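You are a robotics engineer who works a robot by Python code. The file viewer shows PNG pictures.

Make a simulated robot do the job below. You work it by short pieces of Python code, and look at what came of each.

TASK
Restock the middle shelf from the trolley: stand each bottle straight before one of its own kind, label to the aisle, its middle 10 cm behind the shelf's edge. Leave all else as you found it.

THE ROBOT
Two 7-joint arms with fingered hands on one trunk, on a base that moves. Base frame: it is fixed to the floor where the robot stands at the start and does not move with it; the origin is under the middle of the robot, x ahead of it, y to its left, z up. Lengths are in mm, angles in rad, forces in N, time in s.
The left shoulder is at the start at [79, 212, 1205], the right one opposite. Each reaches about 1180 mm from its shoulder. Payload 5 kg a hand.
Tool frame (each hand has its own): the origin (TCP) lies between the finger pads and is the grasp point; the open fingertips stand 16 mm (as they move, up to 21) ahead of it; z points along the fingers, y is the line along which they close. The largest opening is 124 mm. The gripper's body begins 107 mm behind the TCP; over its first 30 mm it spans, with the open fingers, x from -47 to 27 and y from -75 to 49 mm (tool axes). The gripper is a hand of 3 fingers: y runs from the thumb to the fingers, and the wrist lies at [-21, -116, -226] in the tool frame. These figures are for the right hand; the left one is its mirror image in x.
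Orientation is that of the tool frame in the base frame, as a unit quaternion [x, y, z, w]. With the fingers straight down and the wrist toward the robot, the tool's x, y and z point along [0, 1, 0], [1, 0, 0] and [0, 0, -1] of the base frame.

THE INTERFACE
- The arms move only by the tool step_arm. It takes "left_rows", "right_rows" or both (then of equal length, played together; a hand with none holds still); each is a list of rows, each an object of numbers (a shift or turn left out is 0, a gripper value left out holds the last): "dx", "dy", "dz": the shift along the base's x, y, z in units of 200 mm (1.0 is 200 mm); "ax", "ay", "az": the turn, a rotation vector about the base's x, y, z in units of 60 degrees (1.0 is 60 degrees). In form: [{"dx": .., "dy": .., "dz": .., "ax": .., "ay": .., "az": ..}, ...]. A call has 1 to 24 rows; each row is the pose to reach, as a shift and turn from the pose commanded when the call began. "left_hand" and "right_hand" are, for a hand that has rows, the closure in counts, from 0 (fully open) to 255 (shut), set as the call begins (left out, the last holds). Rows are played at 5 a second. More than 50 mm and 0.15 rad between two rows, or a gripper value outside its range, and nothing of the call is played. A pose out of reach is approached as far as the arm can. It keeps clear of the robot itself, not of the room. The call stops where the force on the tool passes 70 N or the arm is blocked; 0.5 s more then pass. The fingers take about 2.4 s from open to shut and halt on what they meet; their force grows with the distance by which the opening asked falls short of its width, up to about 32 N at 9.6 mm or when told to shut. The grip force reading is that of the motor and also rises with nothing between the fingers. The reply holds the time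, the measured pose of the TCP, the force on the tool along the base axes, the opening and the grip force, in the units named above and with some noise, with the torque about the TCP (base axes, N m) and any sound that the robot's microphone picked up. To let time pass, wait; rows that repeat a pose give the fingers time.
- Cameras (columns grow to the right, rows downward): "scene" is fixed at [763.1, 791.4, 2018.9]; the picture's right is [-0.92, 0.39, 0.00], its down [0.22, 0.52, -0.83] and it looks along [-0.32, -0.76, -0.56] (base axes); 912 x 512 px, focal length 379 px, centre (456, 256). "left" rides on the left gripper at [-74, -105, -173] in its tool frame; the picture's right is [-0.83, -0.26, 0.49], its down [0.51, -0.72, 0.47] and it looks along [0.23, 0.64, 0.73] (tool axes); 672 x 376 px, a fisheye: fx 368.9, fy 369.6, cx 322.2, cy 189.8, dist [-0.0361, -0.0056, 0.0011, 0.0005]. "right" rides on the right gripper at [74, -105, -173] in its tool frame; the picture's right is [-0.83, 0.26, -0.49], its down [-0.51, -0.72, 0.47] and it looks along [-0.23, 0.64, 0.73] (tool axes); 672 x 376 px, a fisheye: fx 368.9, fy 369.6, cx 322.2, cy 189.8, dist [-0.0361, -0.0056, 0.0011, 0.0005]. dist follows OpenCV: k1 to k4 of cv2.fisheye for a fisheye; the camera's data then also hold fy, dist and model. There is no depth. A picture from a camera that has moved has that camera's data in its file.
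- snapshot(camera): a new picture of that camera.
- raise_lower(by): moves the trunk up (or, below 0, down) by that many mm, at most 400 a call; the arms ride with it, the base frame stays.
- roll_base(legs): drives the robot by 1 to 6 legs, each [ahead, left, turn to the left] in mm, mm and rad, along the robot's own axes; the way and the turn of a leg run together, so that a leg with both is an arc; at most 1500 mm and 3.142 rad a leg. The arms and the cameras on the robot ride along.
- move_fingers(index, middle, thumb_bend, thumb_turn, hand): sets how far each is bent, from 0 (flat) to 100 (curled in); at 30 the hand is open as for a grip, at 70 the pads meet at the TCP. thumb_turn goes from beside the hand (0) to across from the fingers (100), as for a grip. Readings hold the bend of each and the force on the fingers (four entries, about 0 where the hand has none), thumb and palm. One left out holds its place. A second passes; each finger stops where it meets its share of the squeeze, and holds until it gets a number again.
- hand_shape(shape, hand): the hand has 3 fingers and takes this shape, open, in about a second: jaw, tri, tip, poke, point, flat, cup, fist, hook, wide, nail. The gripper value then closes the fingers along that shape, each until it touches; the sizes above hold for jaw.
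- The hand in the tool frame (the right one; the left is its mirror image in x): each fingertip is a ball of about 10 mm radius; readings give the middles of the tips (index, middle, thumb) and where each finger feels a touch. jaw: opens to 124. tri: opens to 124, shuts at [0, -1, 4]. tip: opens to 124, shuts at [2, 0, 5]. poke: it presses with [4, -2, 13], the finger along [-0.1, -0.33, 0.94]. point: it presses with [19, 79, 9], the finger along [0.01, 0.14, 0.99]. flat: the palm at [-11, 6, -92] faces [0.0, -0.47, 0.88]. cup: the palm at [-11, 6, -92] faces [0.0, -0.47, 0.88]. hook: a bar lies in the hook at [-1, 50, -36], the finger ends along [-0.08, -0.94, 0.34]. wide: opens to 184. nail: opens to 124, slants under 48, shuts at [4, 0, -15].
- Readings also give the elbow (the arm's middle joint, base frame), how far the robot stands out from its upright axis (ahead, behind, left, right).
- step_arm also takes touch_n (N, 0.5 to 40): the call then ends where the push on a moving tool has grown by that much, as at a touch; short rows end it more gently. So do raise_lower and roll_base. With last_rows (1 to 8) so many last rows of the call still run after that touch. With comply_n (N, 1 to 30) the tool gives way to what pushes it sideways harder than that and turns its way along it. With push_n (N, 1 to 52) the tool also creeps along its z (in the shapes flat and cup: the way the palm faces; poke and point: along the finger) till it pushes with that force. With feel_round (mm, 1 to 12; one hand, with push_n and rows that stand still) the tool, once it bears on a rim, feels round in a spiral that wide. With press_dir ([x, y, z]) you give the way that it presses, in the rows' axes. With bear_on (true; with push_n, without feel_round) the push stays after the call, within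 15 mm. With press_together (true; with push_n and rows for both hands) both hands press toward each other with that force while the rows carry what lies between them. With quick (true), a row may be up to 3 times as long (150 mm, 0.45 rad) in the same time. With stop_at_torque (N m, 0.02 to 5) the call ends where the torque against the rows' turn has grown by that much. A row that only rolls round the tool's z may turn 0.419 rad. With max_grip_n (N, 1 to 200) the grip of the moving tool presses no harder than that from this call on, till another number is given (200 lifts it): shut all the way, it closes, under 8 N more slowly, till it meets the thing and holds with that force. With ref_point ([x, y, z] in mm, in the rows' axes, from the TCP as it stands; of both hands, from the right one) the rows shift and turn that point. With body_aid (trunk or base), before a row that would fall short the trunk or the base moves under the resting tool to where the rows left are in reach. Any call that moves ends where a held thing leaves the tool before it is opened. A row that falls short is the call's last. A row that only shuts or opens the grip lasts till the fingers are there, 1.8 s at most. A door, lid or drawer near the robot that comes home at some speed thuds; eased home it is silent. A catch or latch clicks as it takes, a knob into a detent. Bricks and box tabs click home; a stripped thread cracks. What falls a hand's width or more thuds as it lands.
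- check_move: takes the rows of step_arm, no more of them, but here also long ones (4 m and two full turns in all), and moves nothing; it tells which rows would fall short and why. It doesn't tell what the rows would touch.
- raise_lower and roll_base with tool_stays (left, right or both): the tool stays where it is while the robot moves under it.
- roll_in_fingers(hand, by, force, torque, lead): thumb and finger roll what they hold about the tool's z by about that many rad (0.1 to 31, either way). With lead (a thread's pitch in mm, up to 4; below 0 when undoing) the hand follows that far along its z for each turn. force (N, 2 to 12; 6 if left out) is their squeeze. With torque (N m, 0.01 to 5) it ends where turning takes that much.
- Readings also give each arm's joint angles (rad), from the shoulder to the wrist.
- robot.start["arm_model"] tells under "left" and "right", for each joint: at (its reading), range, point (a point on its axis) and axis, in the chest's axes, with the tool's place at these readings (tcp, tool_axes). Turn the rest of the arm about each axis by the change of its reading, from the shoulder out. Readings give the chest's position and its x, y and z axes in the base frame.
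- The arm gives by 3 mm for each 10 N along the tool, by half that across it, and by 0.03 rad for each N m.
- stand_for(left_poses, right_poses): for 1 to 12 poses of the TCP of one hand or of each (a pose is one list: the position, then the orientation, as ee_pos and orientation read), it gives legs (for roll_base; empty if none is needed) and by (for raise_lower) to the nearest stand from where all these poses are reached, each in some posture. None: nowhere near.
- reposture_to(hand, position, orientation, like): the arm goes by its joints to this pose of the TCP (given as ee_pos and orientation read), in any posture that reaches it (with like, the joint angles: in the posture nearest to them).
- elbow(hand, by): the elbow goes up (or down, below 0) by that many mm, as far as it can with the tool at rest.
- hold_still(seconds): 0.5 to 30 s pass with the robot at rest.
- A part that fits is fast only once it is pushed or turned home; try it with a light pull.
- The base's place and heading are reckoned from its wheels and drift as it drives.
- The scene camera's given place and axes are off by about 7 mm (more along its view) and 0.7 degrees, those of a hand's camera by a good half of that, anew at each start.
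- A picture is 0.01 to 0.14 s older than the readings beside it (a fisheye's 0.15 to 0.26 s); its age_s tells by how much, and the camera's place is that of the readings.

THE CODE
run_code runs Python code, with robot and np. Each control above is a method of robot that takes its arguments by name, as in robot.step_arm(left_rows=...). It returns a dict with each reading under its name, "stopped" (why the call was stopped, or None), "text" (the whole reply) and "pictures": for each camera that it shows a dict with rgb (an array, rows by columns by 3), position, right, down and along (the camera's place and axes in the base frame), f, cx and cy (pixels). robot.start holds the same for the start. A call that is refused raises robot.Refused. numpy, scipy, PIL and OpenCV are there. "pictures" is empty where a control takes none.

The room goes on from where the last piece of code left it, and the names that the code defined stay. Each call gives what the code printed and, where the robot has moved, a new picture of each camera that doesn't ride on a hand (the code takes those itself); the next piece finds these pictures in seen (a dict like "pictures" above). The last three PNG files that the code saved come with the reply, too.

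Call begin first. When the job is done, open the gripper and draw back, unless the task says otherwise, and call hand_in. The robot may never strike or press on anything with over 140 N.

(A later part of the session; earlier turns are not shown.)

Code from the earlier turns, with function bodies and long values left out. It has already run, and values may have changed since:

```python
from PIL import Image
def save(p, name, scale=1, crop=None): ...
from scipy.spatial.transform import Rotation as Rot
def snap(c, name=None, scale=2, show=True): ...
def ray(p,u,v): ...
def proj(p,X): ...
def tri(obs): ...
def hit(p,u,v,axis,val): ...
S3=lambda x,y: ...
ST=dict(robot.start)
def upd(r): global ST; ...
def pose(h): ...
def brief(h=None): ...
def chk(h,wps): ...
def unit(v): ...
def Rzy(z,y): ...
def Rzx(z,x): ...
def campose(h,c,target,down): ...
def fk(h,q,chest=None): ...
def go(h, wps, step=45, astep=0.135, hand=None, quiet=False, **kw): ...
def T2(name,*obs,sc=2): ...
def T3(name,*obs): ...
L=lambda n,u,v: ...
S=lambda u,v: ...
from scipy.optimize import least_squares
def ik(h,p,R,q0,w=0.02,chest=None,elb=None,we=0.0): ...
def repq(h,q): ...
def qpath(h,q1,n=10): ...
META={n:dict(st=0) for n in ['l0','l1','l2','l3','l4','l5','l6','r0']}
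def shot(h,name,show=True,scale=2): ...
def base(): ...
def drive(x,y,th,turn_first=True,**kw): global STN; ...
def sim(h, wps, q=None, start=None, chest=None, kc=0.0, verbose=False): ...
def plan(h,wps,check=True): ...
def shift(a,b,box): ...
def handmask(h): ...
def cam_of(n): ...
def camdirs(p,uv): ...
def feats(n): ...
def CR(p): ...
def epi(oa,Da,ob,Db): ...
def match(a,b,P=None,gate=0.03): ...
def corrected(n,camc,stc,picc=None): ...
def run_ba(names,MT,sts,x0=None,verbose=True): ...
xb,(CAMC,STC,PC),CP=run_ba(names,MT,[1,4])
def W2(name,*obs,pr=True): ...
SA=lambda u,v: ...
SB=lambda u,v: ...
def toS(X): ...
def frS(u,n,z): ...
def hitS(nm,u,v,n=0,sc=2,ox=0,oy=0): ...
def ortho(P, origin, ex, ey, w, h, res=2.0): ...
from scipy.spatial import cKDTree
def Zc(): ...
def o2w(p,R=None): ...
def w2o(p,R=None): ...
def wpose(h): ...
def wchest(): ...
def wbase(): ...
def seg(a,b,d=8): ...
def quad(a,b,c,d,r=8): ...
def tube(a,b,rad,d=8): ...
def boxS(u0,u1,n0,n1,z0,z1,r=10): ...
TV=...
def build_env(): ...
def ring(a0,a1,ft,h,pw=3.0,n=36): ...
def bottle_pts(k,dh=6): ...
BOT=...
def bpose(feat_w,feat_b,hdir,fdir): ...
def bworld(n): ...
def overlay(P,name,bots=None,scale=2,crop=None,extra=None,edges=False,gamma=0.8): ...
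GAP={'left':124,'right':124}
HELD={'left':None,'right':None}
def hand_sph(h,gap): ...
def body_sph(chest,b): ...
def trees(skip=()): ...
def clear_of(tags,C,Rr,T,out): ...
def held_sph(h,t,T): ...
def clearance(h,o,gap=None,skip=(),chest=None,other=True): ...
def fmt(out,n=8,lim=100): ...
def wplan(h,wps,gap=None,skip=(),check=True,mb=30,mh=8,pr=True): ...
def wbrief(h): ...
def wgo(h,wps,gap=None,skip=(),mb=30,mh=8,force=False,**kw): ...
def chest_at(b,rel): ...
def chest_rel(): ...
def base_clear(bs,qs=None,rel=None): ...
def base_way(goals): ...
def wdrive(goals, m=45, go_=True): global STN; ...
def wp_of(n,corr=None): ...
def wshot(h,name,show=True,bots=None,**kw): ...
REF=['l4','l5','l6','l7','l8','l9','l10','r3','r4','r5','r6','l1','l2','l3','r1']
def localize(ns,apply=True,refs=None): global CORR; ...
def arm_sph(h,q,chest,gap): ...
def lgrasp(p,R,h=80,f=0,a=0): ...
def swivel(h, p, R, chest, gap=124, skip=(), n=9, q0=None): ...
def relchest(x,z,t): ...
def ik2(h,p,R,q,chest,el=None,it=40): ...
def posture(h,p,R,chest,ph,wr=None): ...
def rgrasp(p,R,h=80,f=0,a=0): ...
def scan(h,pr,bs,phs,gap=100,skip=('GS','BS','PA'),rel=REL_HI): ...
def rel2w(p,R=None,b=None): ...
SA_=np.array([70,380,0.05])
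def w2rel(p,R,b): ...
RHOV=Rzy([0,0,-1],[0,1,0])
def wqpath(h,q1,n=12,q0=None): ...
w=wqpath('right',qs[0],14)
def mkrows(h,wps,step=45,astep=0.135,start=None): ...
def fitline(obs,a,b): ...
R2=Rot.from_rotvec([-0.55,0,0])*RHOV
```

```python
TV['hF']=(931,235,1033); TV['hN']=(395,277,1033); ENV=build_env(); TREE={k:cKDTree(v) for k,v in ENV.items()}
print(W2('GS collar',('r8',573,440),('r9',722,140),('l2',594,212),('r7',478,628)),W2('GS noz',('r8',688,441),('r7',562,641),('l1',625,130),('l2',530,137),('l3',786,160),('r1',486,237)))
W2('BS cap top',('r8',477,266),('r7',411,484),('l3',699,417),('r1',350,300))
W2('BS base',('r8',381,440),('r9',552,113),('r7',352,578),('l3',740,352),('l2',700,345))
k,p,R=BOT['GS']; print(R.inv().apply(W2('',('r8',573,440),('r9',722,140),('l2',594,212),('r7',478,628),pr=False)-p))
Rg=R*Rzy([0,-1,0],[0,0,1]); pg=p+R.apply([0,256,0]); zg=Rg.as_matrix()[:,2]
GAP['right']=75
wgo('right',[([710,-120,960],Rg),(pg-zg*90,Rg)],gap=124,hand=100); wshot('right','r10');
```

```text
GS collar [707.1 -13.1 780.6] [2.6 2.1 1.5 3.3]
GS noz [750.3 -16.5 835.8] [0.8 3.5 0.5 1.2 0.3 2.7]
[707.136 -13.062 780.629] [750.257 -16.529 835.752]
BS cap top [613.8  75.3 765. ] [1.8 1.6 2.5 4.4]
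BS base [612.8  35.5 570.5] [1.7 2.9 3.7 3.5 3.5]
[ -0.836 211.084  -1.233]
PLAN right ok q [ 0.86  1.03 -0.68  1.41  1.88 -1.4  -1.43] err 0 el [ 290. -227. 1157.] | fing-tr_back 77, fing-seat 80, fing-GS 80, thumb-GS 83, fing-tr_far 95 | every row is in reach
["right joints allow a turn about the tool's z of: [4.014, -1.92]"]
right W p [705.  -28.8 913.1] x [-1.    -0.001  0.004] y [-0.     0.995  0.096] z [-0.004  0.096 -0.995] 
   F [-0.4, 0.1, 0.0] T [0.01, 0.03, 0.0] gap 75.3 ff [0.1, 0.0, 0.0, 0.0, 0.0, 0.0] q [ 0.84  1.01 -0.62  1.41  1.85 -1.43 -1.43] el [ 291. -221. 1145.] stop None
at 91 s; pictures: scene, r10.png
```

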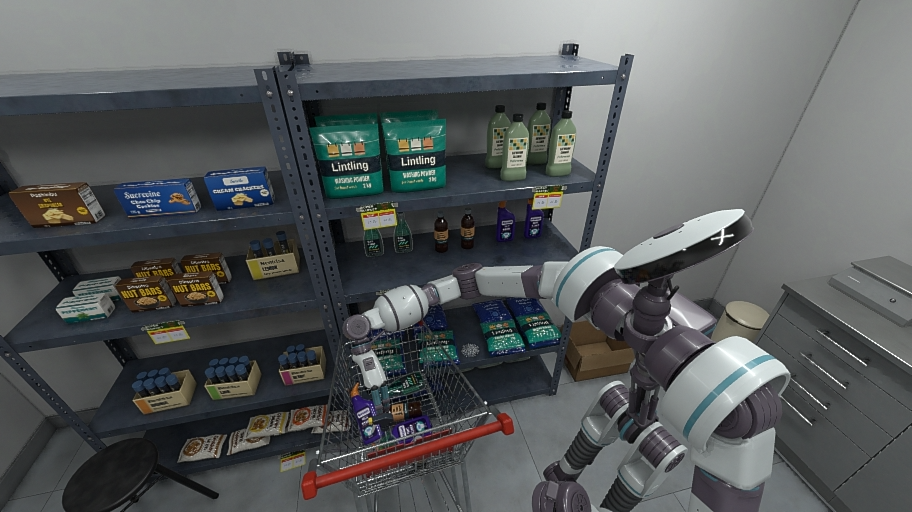

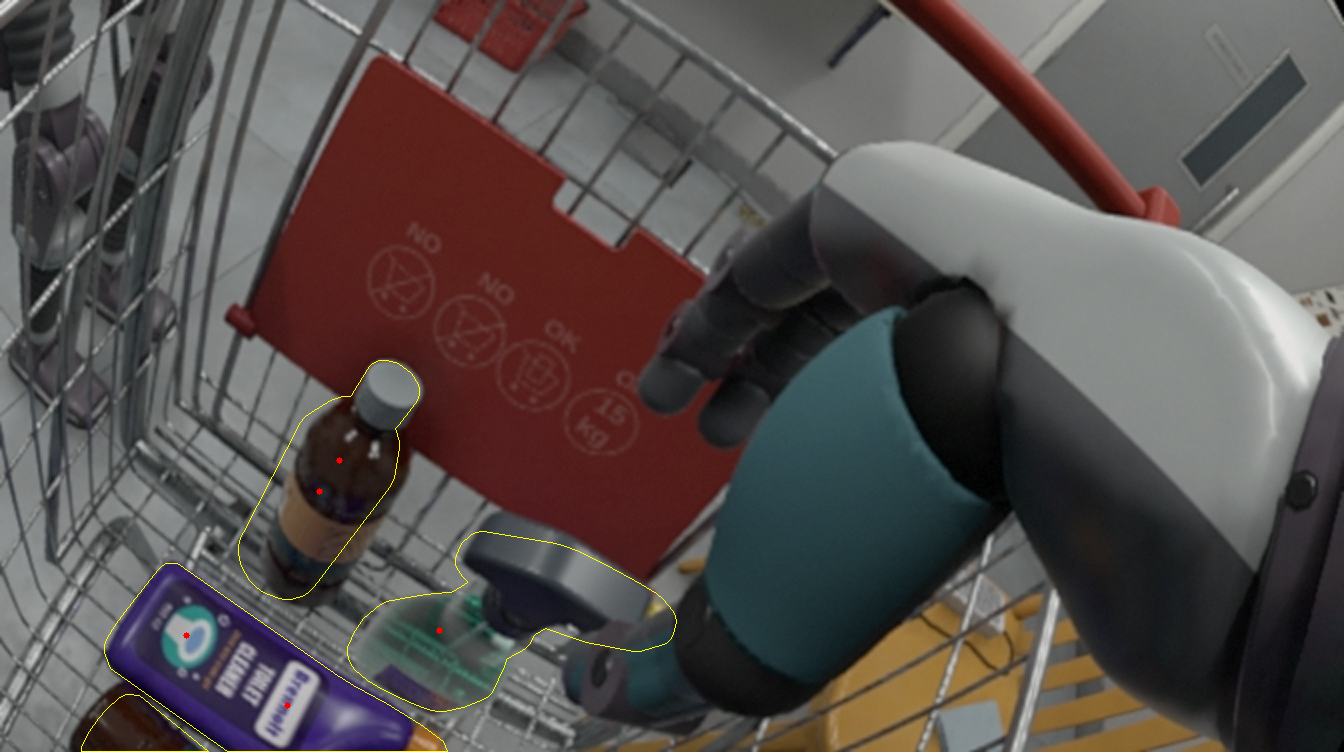

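```python
def grip(h,val,n=3,**kw):
    rows=[dict(dx=0.0)]*n
    r=upd(robot.step_arm(**{h+'_rows':rows,h+'_hand':val},**kw)); GAP[h]=ST[h+'_finger_gap']
    print(h,'gap',ST[h+'_finger_gap'],'gf',ST[h+'_grasp_force'],'ff',ST[h+'_finger forces'],'F',ST[h+'_force'],'T',ST[h+'_ft_torque'],'tips',ST[h+'_fingertips'],'stop',r['stopped'])
    ex=[l for l in r['text'].split('\n') if not any(l.startswith(k) for k in ('left_','right_','time','trunk travel','robot x','stands out','chest')) and 'allow a turn' not in l]
    if ex: print(ex)
    return r
pg=pg+[0,3,0]
wgo('right',[(pg,Rg)],touch_n=6,step=20); wshot('right','r11')
grip('right',255,n=8); wshot('right','r12');
```

```text
PLAN right ok q [ 0.79  0.93 -0.66  1.31  1.81 -1.36 -1.52] err 0 el [ 293. -199. 1111.] | thumb-GS 23, fing-GS 27, fing-tr_back 62, fing-seat 66, palm-GS 66, fing-BS 89 | every row is in reach
["right joints allow a turn about the tool's z of: [4.014, -1.745]"]
right W p [707.2 -10.1 825.5] x [-1.    -0.004 -0.002] y [-0.004  0.995  0.098] z [ 0.001  0.098 -0.995] 
   F [-0.4, 0.4, 0.7] T [-0.01, -0.01, -0.02] gap 75.3 ff [0.1, 0.0, 0.1, 0.0, 0.0, 0.1] q [ 0.79  0.93 -0.66  1.31  1.8  -1.35 -1.52] el [ 293. -199. 1112.] stop None
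right gap 15.1 gf 31.8 ff [20.0, 10.8, 0.0, 0.0, 31.1, 0.1] F [-1.3, -0.1, 0.7] T [0.03, -0.03, 0.01] tips [[7.0, 15.8, 4.6], [-14.9, 14.0, 4.6], [-0.2, -23.4, 4.7]] stop None
at 100 s; pictures: scene, r11.png, r12.png
```

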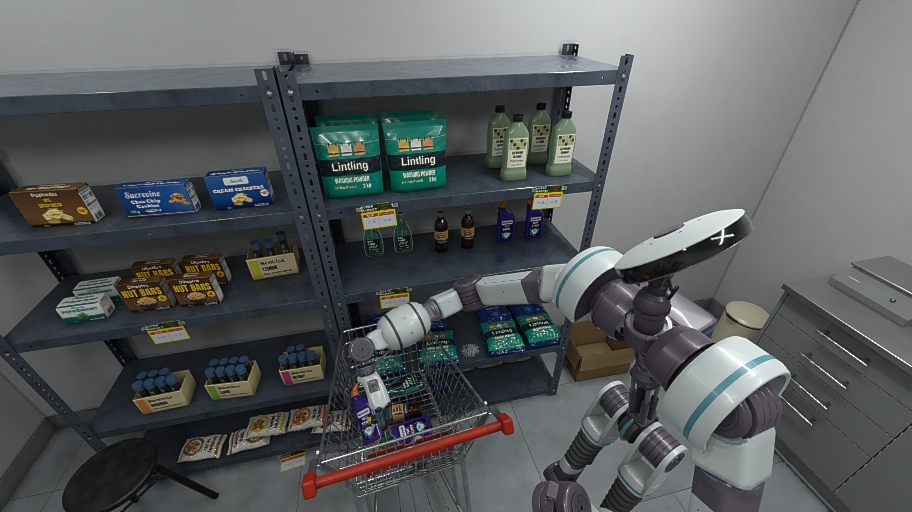

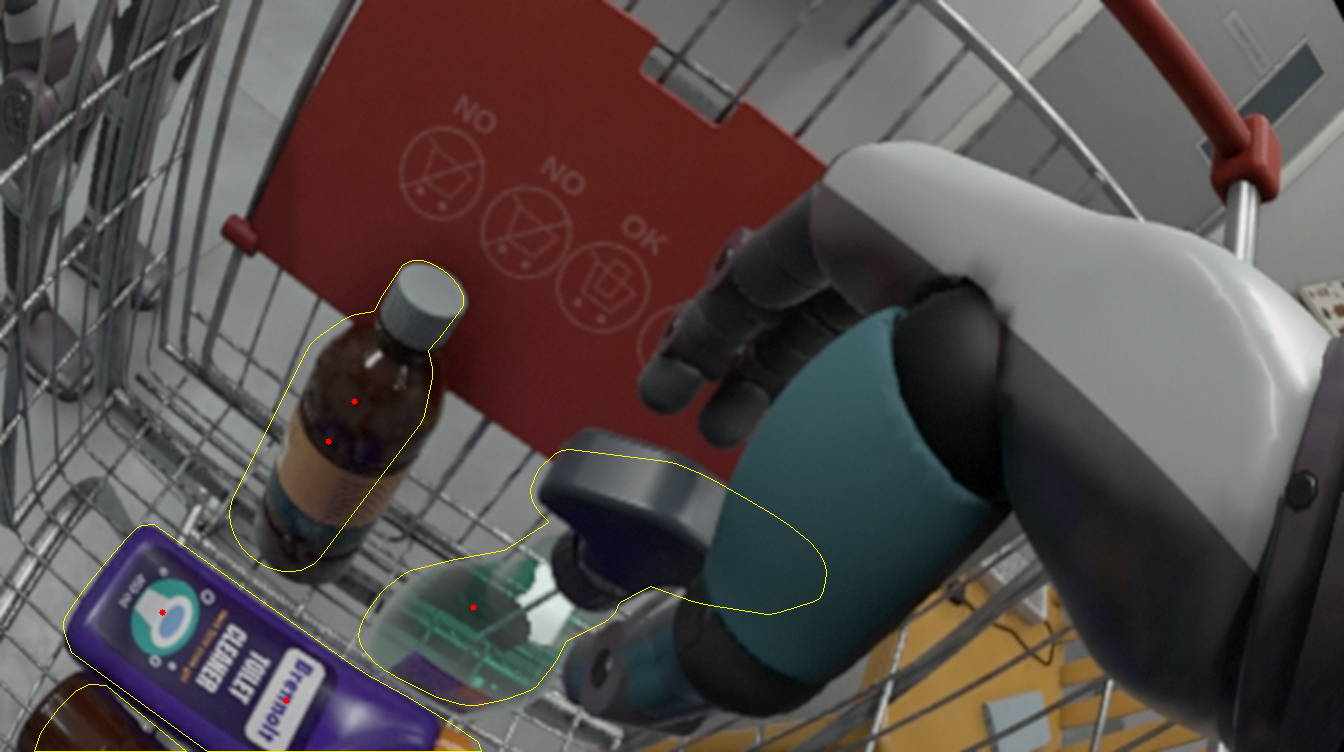

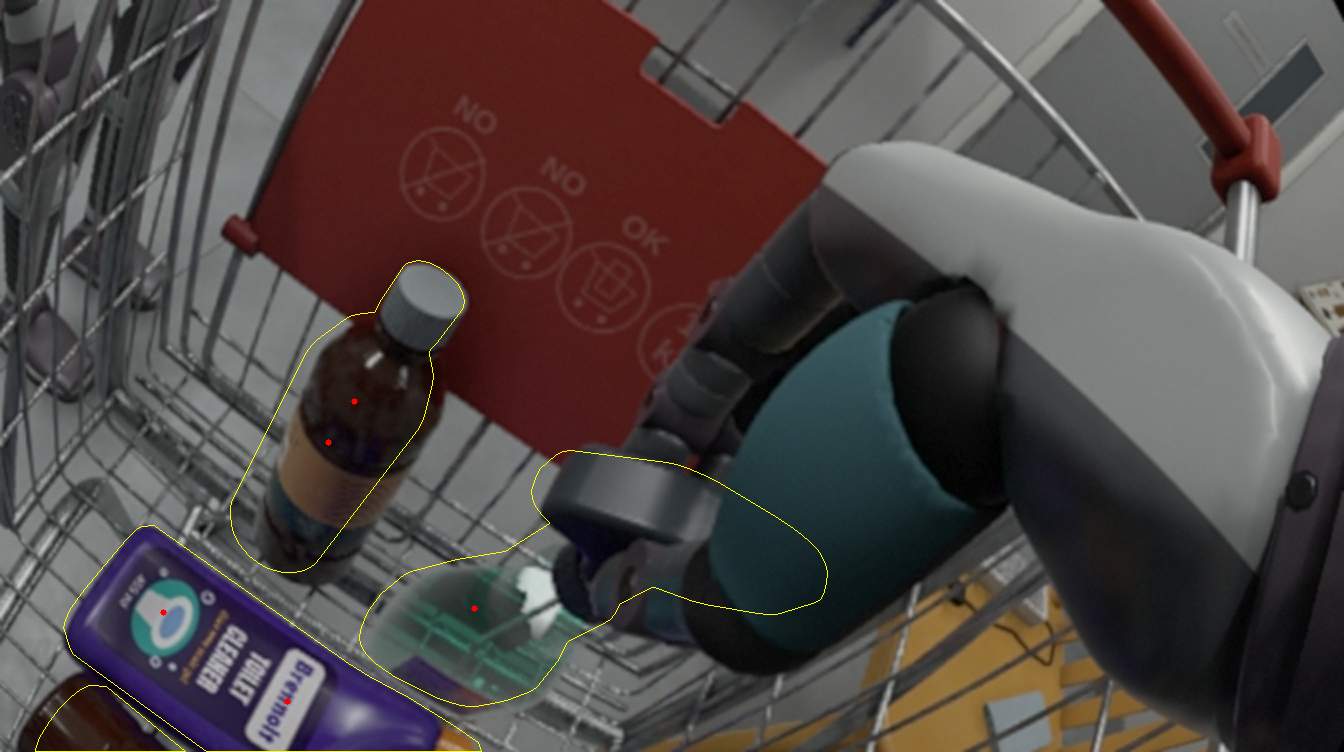

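```python
def hold(h,n):
    k,p,R=BOT[n]; t,T=wpose(h); HELD[h]=(n,T.inv().apply(p-t),T.inv()*R)
def sync():
    for h in HELD:
        if HELD[h]:
            n,p,R=HELD[h]; t,T=wpose(h); BOT[n]=(BOT[n][0],T.apply(p)+t,T*R)
def still(h,s=0.6):
    r=upd(robot.hold_still(seconds=s)); print(h,'mean F',ST[h+'_force'],'T',ST[h+'_ft_torque'],'gap',ST[h+'_finger_gap'],'ff',ST[h+'_finger forces'])
BOT['BS']=('B',*bpose((613.8,75.3,765),(0,205,0),(1,40,195),(0,1,0)))
hold('right','GS')
p,R=wpose('right')
wgo('right',[(p+[0,0,50],R)],step=8,mh=-15); still('right'); sync(); wshot('right','r13');
```

```text
PLAN right ok q [ 0.82  0.97 -0.64  1.39  1.82 -1.38 -1.45] err 0 el [ 291. -211. 1129.] | held-PB 17, held-tr_back 20, held-BS 26, held-tr_floor 44, held-PA 53, held-seat 66, fing-tr_back 79, fing-seat 80 | every row is in reach
["right joints allow a turn about the tool's z of: [3.84, -1.92]"]
right W p [705.5 -12.1 875.8] x [-1.    -0.    -0.002] y [-0.     0.995  0.096] z [ 0.002  0.096 -0.995] 
   F [-0.1, 0.3, -5.9] T [-0.05, 0.03, -0.02] gap 14.6 ff [19.1, 10.1, 0.0, 0.0, 29.7, 0.0] q [ 0.81  0.97 -0.63  1.4   1.82 -1.39 -1.45] el [ 290. -213. 1128.] stop None
right mean F [-0.2, 1.1, -5.1] T [-0.07, -0.01, 0.0] gap 14.7 ff [19.6, 10.4, 0.0, 0.0, 30.4, 0.1]
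at 103 s; pictures: scene, r13.png
```

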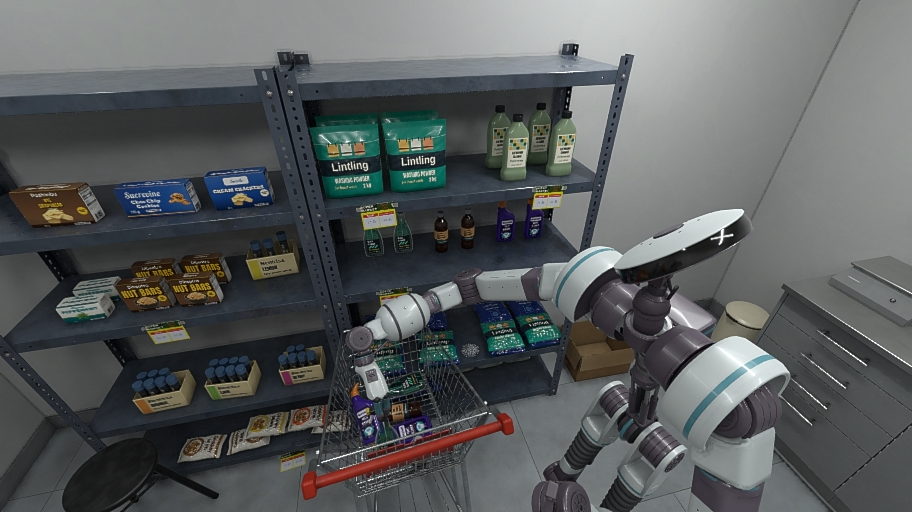

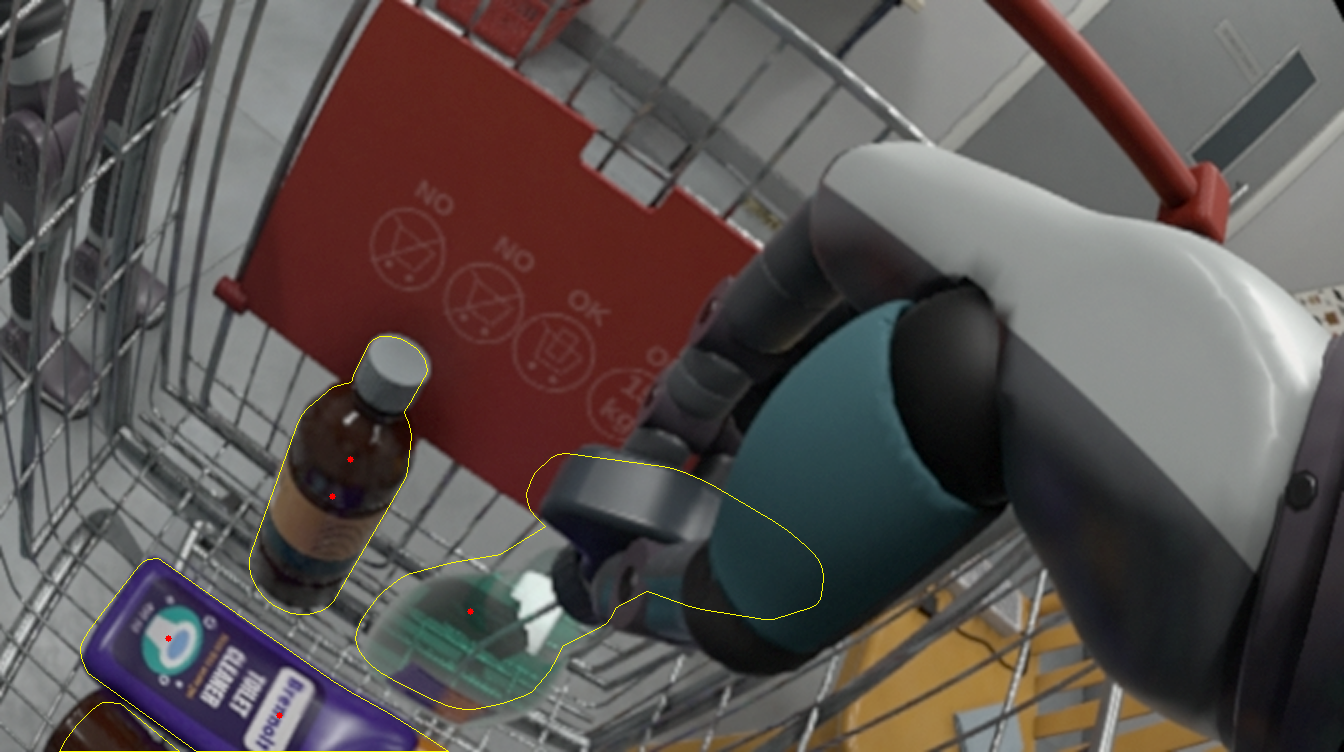

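```python
p,R=wpose('right')
wgo('right',[(p+[-10,-25,130],RHOV),([640,-50,1200],RHOV),([600,0,1260],RHOV)],step=25,astep=0.06); still('right'); sync()
HB=np.array([-330,560,-0.7])
wdrive([(-150,500,0.0),HB],go_=False)
```

```text
PLAN right ok q [ 1.21  1.27 -0.56  1.86  2.08 -1.66 -0.89] err 0 el [ 260. -281. 1289.] | held-PB 30, held-BS 32, held-tr_back 42, held-PA 51, elbow-upper 53, held-seat 72, fore-upper 82, upper-upper 82 | every row is in reach
["right joints allow a turn about the tool's z of: [2.269, -2.094]"]
right W p [ 599.8    1.7 1258.9] x [-1.    -0.002  0.004] y [-0.002  1.     0.004] z [-0.004  0.004 -1.   ] 
   F [0.4, -0.7, -4.5] T [0.03, 0.03, -0.01] gap 14.6 ff [19.6, 11.2, 0.0, 0.0, 31.1, 0.0] q [ 1.16  1.24 -0.5   1.85  2.06 -1.69 -0.88] el [ 266. -280. 1279.] stop None
right mean F [0.1, -0.4, -5.5] T [0.0, 0.04, 0.04] gap 15.0 ff [20.0, 11.6, 0.1, 0.0, 31.3, 0.0]
DRIVE ok held-tr_near 53, Relbow-upper 61, held-handle 63, Rfore-posts 72, held-tr_back 75, Rfore-upper 79, Rwrist-posts 80, Relbow-posts 80
at 107 s; pictures: scene
```

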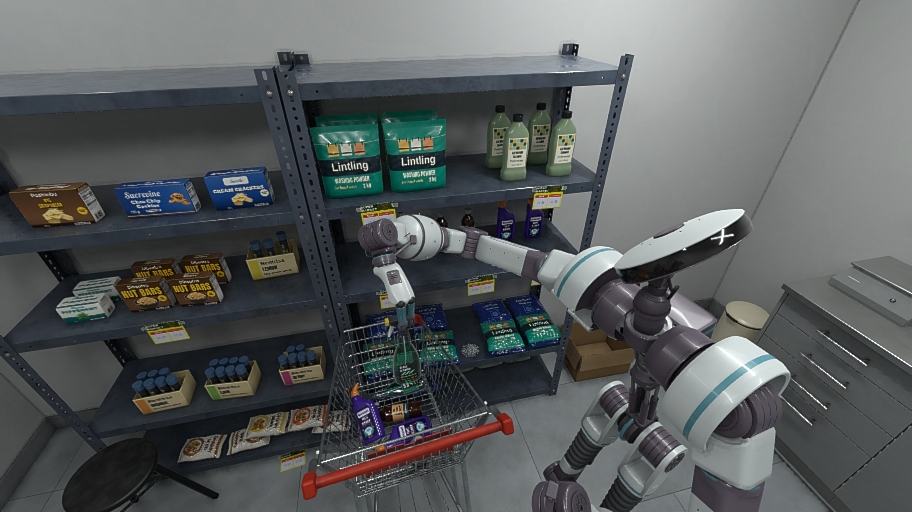

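```python
HB=np.array([-400,600,-0.45])
wdrive([(-250,440,0.03),HB]); sync()
Rz30=Rot.from_rotvec([0,0,np.radians(25)])
pr,Rr=rel2w([620,-60,1230],Rz30*RHOV)
wgo('right',[(pr,Rr)],step=30,astep=0.08); sync()
k,p,R=BOT['GS']; print(p,R.as_matrix().T)
pgl,Rgl=lgrasp(p,R,75); fl=R.as_matrix()[:,2]
wplan('left',[(pgl+fl*150,Rgl)]); wplan('left',[(pgl+fl*150,Rgl),(pgl,Rgl)])
```

```text
DRIVE ok Relbow-tags 58, Relbow-upper 61, held-tr_near 65, Relbow-posts 66, Rupper-tags 79, Rfore-tags 79, Rupper-posts 82, Rfore-posts 82
base W [-258.507  440.203    0.031] stopped None []
base W [-399.545  602.808   -0.452] stopped None []
PLAN right ok q [ 1.52  0.6  -0.94  1.67  1.92 -1.68 -0.89] err 0 el [-213.    5. 1260.] |  | every row is in reach
["right joints allow a turn about the tool's z of: [4.189, -2.094]"]
right W p [ 132.9  278.8 1230. ] x [-1.     0.014 -0.002] y [0.014 1.    0.002] z [ 0.002  0.002 -1.   ] 
   F [0.1, 0.0, -5.0] T [0.07, 0.0, -0.01] gap 14.2 ff [20.9, 8.8, 0.0, 0.0, 29.6, 0.0] q [ 1.43  0.54 -0.8   1.67  1.83 -1.77 -0.86] el [-200.   24. 1224.] stop None
[131.967 273.223 974.637] [[-1.     0.018  0.001]
 [ 0.001 -0.002  1.   ]
 [ 0.018  1.     0.002]]
PLAN left ok q [ 0.1   0.65 -0.39  2.24 -0.17 -0.29  2.26] err 0 el [-181. 1038.  964.] |  | every row is in reach
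PLAN left ok q [ 0.31  0.35 -0.56  2.09 -0.16 -0.42  2.06] err 0 el [-164.  883.  901.] | thumb-held2 18, fing-held2 20, palm-held2 68 | every row is in reach
at 117 s; pictures: scene
```

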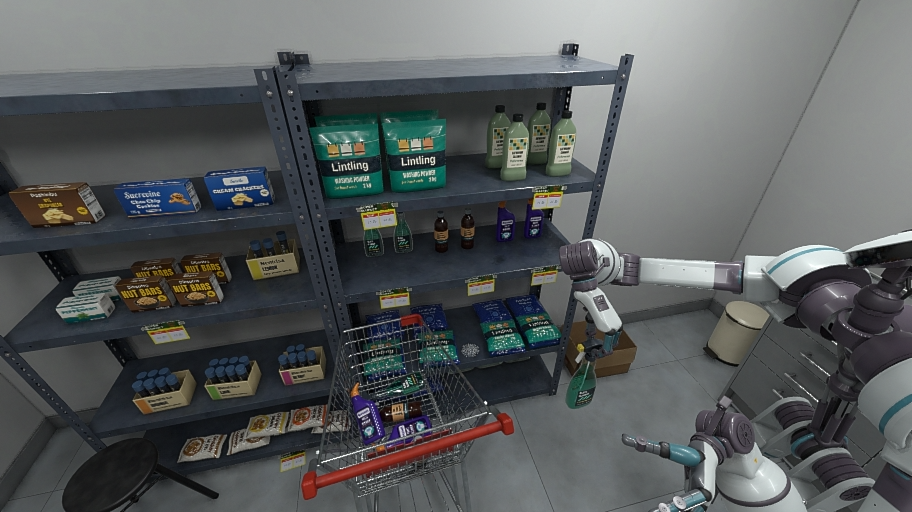

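```python
for n,u,v in [('r7',560,45),('r7',700,125),('r10',515,68),('l11',60,230),('l11',620,700)]: print(n,hit(CP[n],u/2,v/2,2,0).round())
print(W2('table leg',('r7',830,60),('l11',155,50),('r10',832,68)))
```

```text
r7 [ 359. 2086.    0.]
r7 [ 934. 2146.    0.]
r10 [ 313. 1890.    0.]
l11 [ 572. 2107.    0.]
l11 [2965. 1472.    0.]
table leg [ 708.5  759.7 1019. ] [ 93.7 278.  198.8]
[ 708.545  759.7   1018.952]
at 117 s; pictures: none, as the robot has not moved
```

```python
Rv=Rot.from_rotvec([0,0,-0.5])*Rgl
wgo('left',[(pgl+fl*200+[130,0,40],Rv)]); wshot('left','l12',bots=['GS'])
wgo('left',[(pgl+fl*130,Rgl)]); sync(); wshot('left','l13',bots=['GS']);
overlay(wp_s:=corrected('s2',CAMC,{}),None)
def wscene(name='sc',bots=None,**kw):
    p=snap('scene',name,show=False); META[name]=dict(st=-1); q=dict(CP['s2']); q['rgb']=p['rgb']; CP[name]=q
    overlay(q,name,bots,**kw); return q
wscene('s4',['GS'],scale=5,crop=(540,320,640,420));
```

```text
PLAN left ok q [ 1.07  1.15 -1.27  1.79  0.31  0.45  2.42] err 0 el [  55. 1083. 1210.] |  | every row is in reach
["left joints allow a turn about the tool's z of: [6.283, -0.175]"]
left W p [ 264.9  473.5 1089.1] x [-0.001  0.004 -1.   ] y [ 0.868 -0.497 -0.003] z [-0.497 -0.868 -0.003] 
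   F [-0.8, 0.1, -0.9] T [0.03, -0.01, -0.01] gap 123.7 ff [0.0, 0.0, 0.0, 0.0, 0.1, 0.1] q [ 0.83  1.1  -0.95  1.79 -0.06  0.43  2.71] el [  34. 1083. 1164.] stop None
PLAN left ok q [ 0.12  0.58 -0.39  2.23 -0.06 -0.31  2.11] err 0 el [-188. 1011.  945.] |  | every row is in reach
["left joints allow a turn about the tool's z of: [6.283, -3.142]"]
left W p [ 131.   402.9 1049.3] x [-0.001 -0.005 -1.   ] y [ 1.    -0.021 -0.001] z [-0.021 -1.     0.005] 
   F [-0.7, 0.3, -0.3] T [-0.03, 0.01, 0.01] gap 123.7 ff [0.1, 0.0, 0.1, 0.0, 0.1, 0.0] q [ 0.14  0.62 -0.44  2.23 -0.2  -0.31  2.27] el [-175. 1021.  956.] stop None
at 123 s; pictures: scene, l12.png, l13.png, s4.png
```

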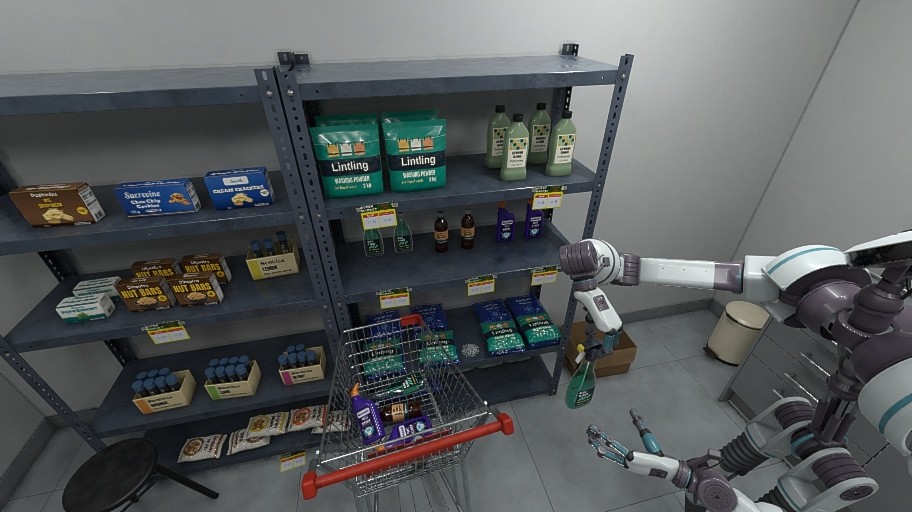

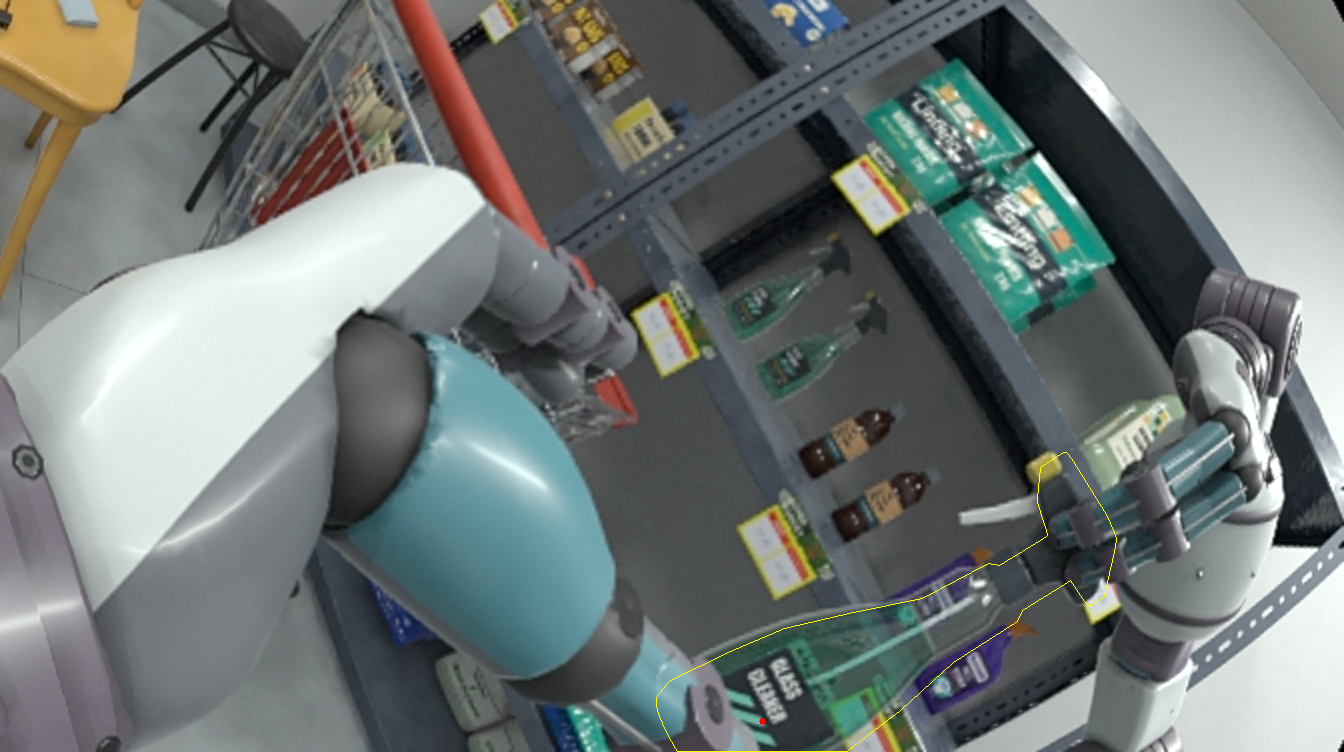

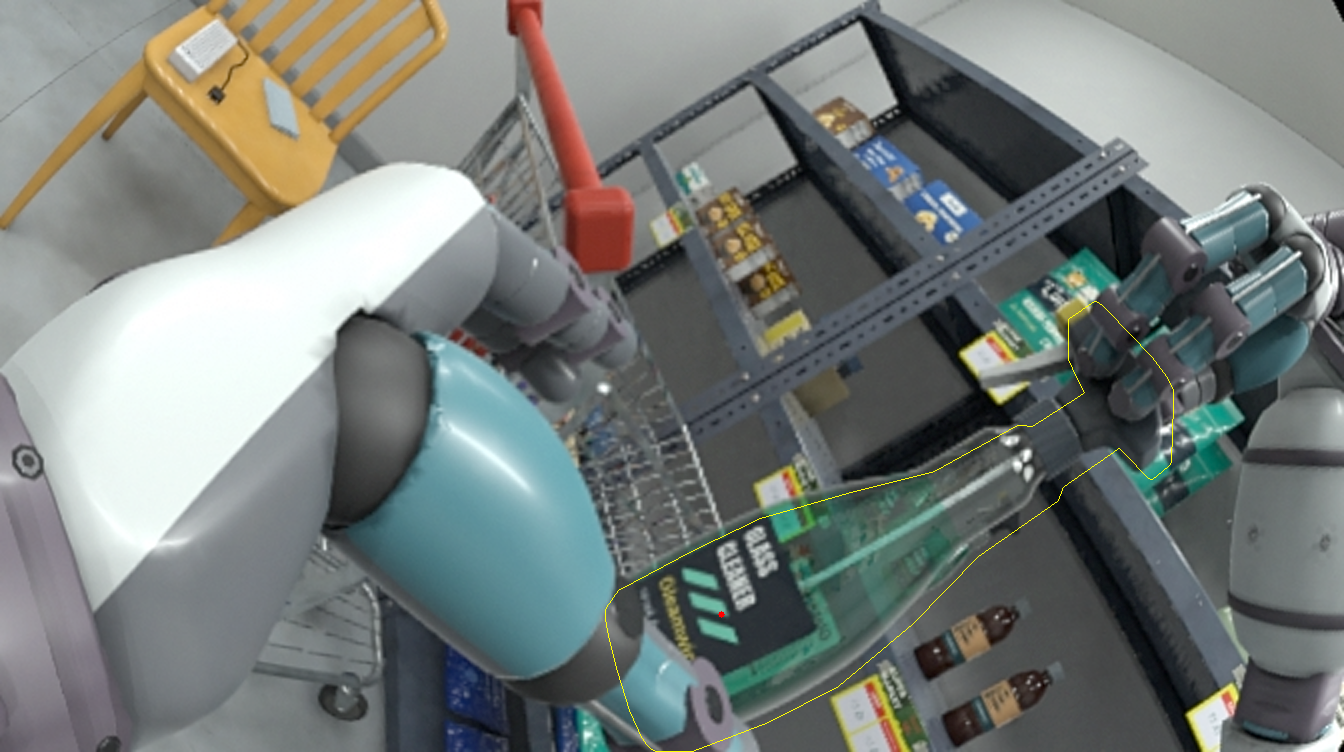

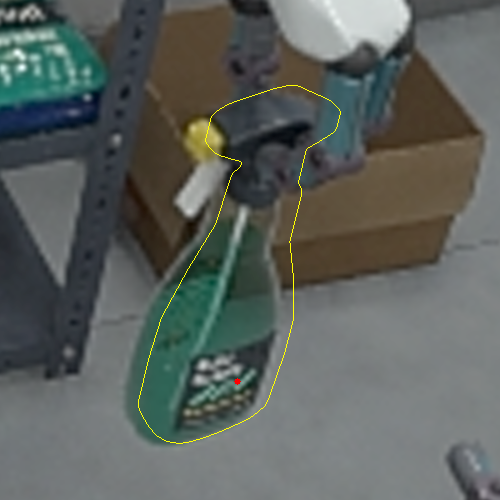

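```python
def bortho(pn,bn,f,w=(-55,55),h=(-10,140),res=4):
    k,p,R=BOT[bn]; M=R.as_matrix(); return ortho(CP[pn],p+M[:,2]*f,M[:,0],M[:,1],w,h,res)
ims=[bortho('l5','G1',21),bortho('l5','G2',21),bortho('l13','GS',21)]
Image.fromarray(np.concatenate(ims,1)).save('o.png')
ims=[bortho('l8','P1',20),bortho('r4','P1',20),bortho('r6','P2',20)]
Image.fromarray(np.concatenate(ims,1)).save('o2.png')
```

```text
at 123 s; pictures: o.png, o2.png
```

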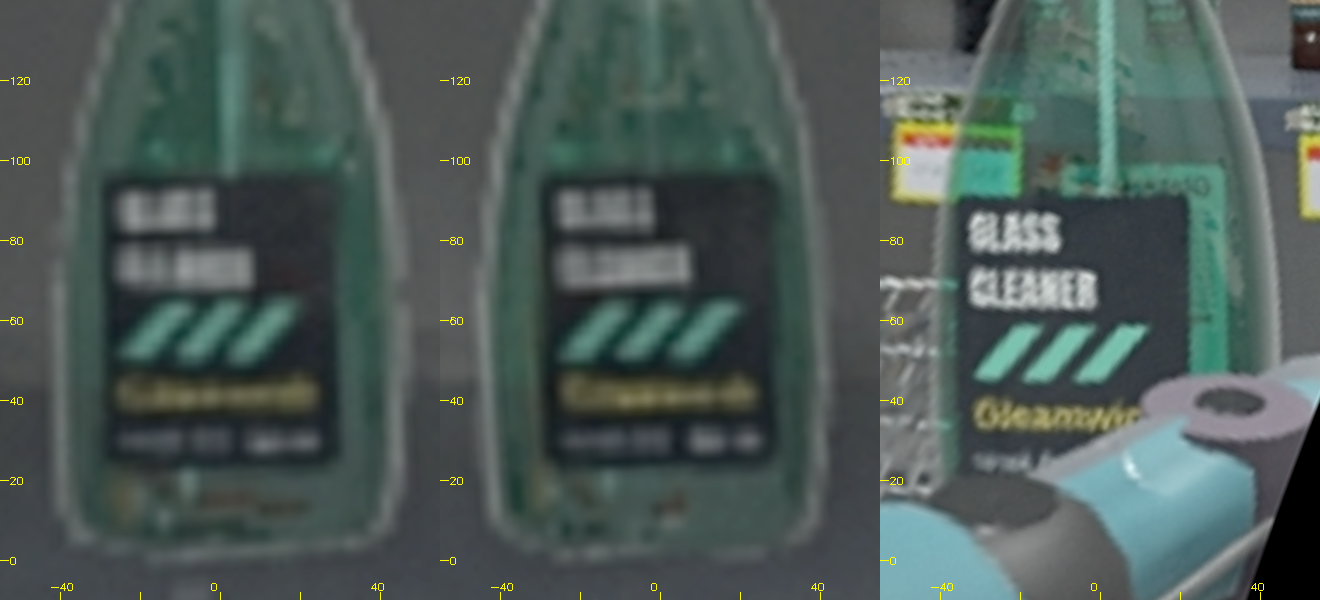

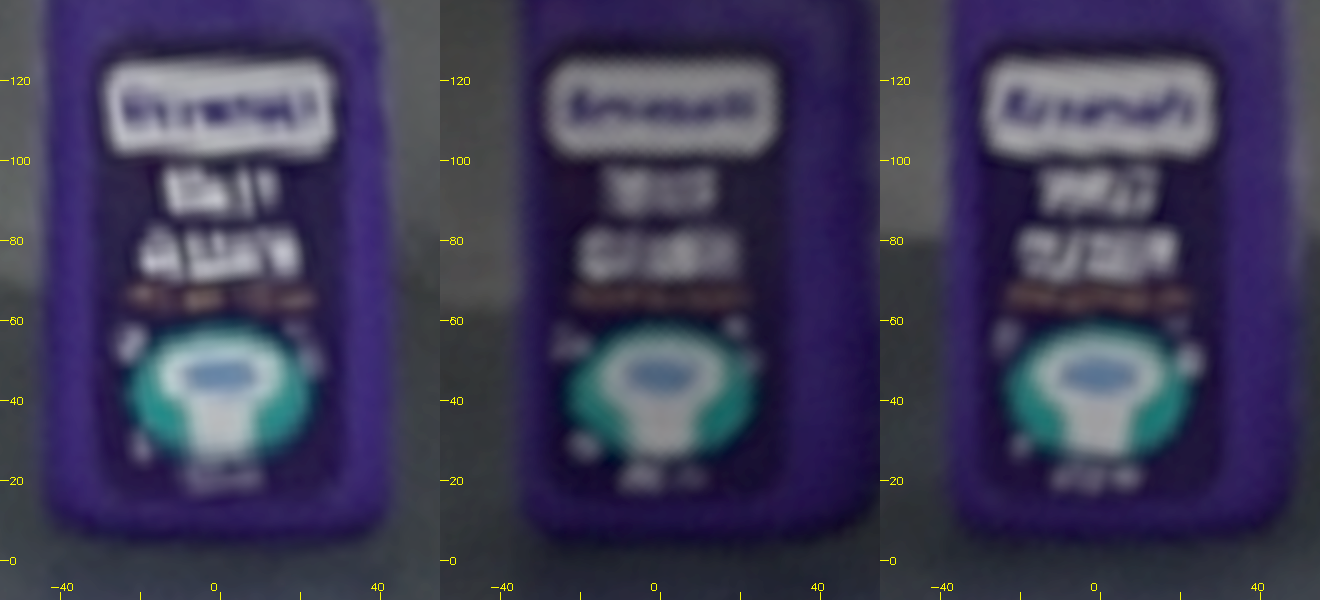

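```python
LM={'G':dict(TL=(-29,96,17),TR=(29,96,17),BL=(-29,24,18),BR=(29,24,18),str=(-2.5,57,21),glass=(-14,87.5,20),clean=(-9,73,21),noz=(-42.5,264.5,0),col=(0,220.5,0),trig=(-42,208,0)),
    'P':dict(brand=(0,113,20),logo=(0,42,20),blue=(0,46,20),toilet=(0,92,20),clean=(0,76,20),tip=(3,234,0),capb=(-25,191,0),brandL=(-29,113,18),brandR=(29,113,18)),
    'B':dict(cap=(0,195,0),captop=(0,205,0),base=(0,0,0),teal=(0,56,31.5))}
def fitb(bn,obs,sp=15,sr=0.2,apply=True):
    k,p0,R0=BOT[bn]; c=np.array([0,100,0.])
    def PR(x): R=R0*Rot.from_rotvec(x[3:]); return p0+R0.apply(c+x[:3])-R.apply(c),R
    def f(x):
        p,R=PR(x); r=[]
        for t in obs:
            n,l,u,v=t[:4]; sc,ox,oy=t[4:] if len(t)>4 else (2,0,0)
            X=LM[k][l] if isinstance(l,str) else l
            r+=list(proj(CP[n],p+R.apply(X))-[(u+.5)/sc-.5+ox,(v+.5)/sc-.5+oy])
        return np.r_[r,x[:3]/sp,x[3:]/sr]
    s=least_squares(f,np.zeros(6),x_scale=[1,1,1,.01,.01,.01]); sd=np.sqrt(np.diag(np.linalg.inv(s.jac.T@s.jac)))
    print('fit',bn,'shift',s.x[:3].round(1),'rot deg',np.degrees(s.x[3:]).round(1),'sd',sd[:3].round(1),np.degrees(sd[3:]).round(1),'res',s.fun[:-6].round(1))
    p,R=PR(s.x)
    if apply: BOT[bn]=(k,p,R)
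    print('   base',p.round(1),'up',R.as_matrix()[:,1].round(3),'label',R.as_matrix()[:,2].round(3))
sync()
fitb('GS',[('l13','TL',757,519),('l13','TR',820,634),('l13','str',709,606),('l13','glass',761,552),('l13','clean',736,576),('l13','noz',1070,313),('l13','col',1055,437),('l13','trig',983,381),
 ('l12','TL',783,648),('l12','str',748,716),('l12','glass',787,680),('l12','clean',769,700),('l12','noz',1043,467),('l12','col',1010,580),('l12','trig',961,519)])
hold('right','GS'); overlay(CP['l13'],'l13',['GS']);
```

```text
fit GS shift [-6.5 -5.6  2.1] rot deg [0.7 1.  0.1] sd [0.7 0.3 1. ] [0.6 2.1 0.3] res [ 5.1 -1.3 -1.3 -0.2 -1.2  0.7 -0.5  0.5 -1.1  1.   1.4  1.  -3.3 -0.5 -2.6 -0.9  3.1  0.2 -0.   1.1  0.1 -0.4 -0.5 -1.1  1.4  0.4  0.9 -2.2 -0.6  1.8]
   base [138.  273.5 967.5] up [0.004 0.011 1.   ] label [ 0.001  1.    -0.011]
at 123 s; pictures: l13.png
```

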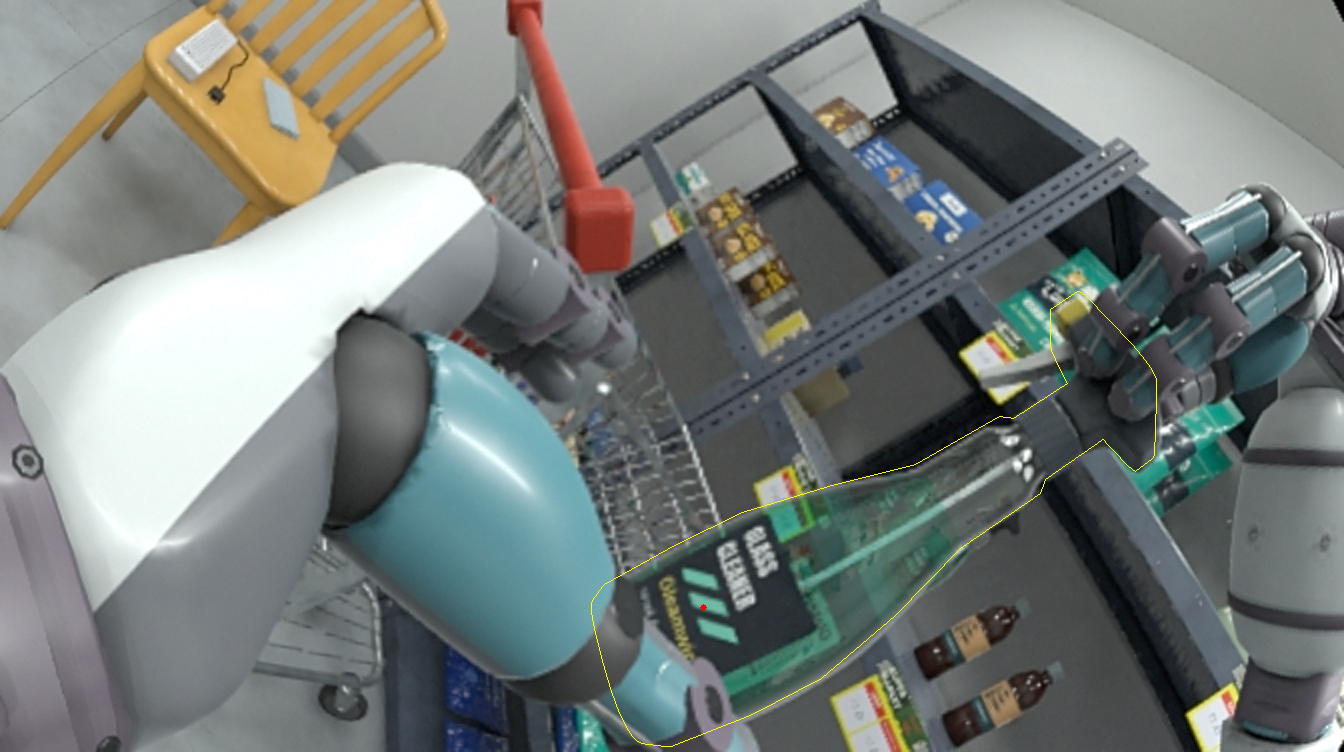

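```python
k,p,R=BOT['GS']; pgl,Rgl=lgrasp(p,R,72,3); fl=R.as_matrix()[:,2]
wgo('left',[(pgl+fl*70,Rgl)]); wgo('left',[(pgl,Rgl)],touch_n=4,step=20)
def settle(h,p,R,n=1):
    for i in range(n):
        a,A=wpose(h)
        if np.linalg.norm(a-p)>1.5 or (A*R.inv()).magnitude()>0.008: go(h,[w2o(p,R)],quiet=True)
settle('left',pgl,Rgl); wshot('left','l14',bots=['GS'])
grip('left',255,n=6); still('left'); still('right'); wshot('left','l15',bots=['GS']);
```

```text
PLAN left ok q [ 0.21  0.48 -0.49  2.15 -0.2  -0.35  2.18] err 0 el [-176.  957.  919.] | fing-held2 53, thumb-held2 55 | every row is in reach
["left joints allow a turn about the tool's z of: [6.283, -2.094]"]
left W p [ 142.5  349.7 1036.2] x [-0.009 -0.005 -1.   ] y [ 1.     0.003 -0.009] z [ 0.003 -1.     0.005] 
   F [-0.1, 1.1, -0.9] T [-0.04, -0.01, -0.02] gap 123.7 ff [0.1, 0.0, 0.0, 0.0, 0.1, 0.0] q [ 0.22  0.5  -0.5   2.15 -0.22 -0.36  2.22] el [-170.  962.  925.] stop None
PLAN left ok q [ 0.3   0.35 -0.56  2.07 -0.23 -0.4   2.13] err 0 el [-167.  886.  899.] | thumb-held2 19, fing-held2 19, palm-held2 67 | every row is in reach
["left joints allow a turn about the tool's z of: [5.585, -2.443]"]
left W p [ 136.2  276.3 1044.1] x [ 0.001 -0.007 -1.   ] y [ 1.    -0.001  0.001] z [-0.001 -1.     0.007] 
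   F [-0.1, -0.1, 0.1] T [0.02, 0.0, 0.0] gap 123.7 ff [0.0, 0.0, 0.0, 0.0, 0.0, 0.1] q [ 0.3   0.36 -0.57  2.07 -0.25 -0.41  2.15] el [-162.  888.  904.] stop None
["left joints allow a turn about the tool's z of: [5.585, -2.443]"]
left gap 79.6 gf 31.6 ff [19.1, 10.7, 0.1, 0.0, 29.9, 0.0] F [-0.7, -0.3, -1.0] T [0.0, 0.1, 0.01] tips [[-8.8, 47.5, 4.8], [15.8, 49.5, 5.7], [0.1, -51.7, 4.7]] stop None
left mean F [-0.1, 0.3, -0.3] T [0.01, 0.07, 0.02] gap 79.6 ff [19.2, 10.6, 0.0, 0.1, 29.8, 0.0]
right mean F [-0.3, 0.4, -3.8] T [0.06, -0.04, -0.01] gap 14.2 ff [19.4, 10.9, 0.0, 0.0, 30.0, 0.0]
at 135 s; pictures: scene, l14.png, l15.png
```

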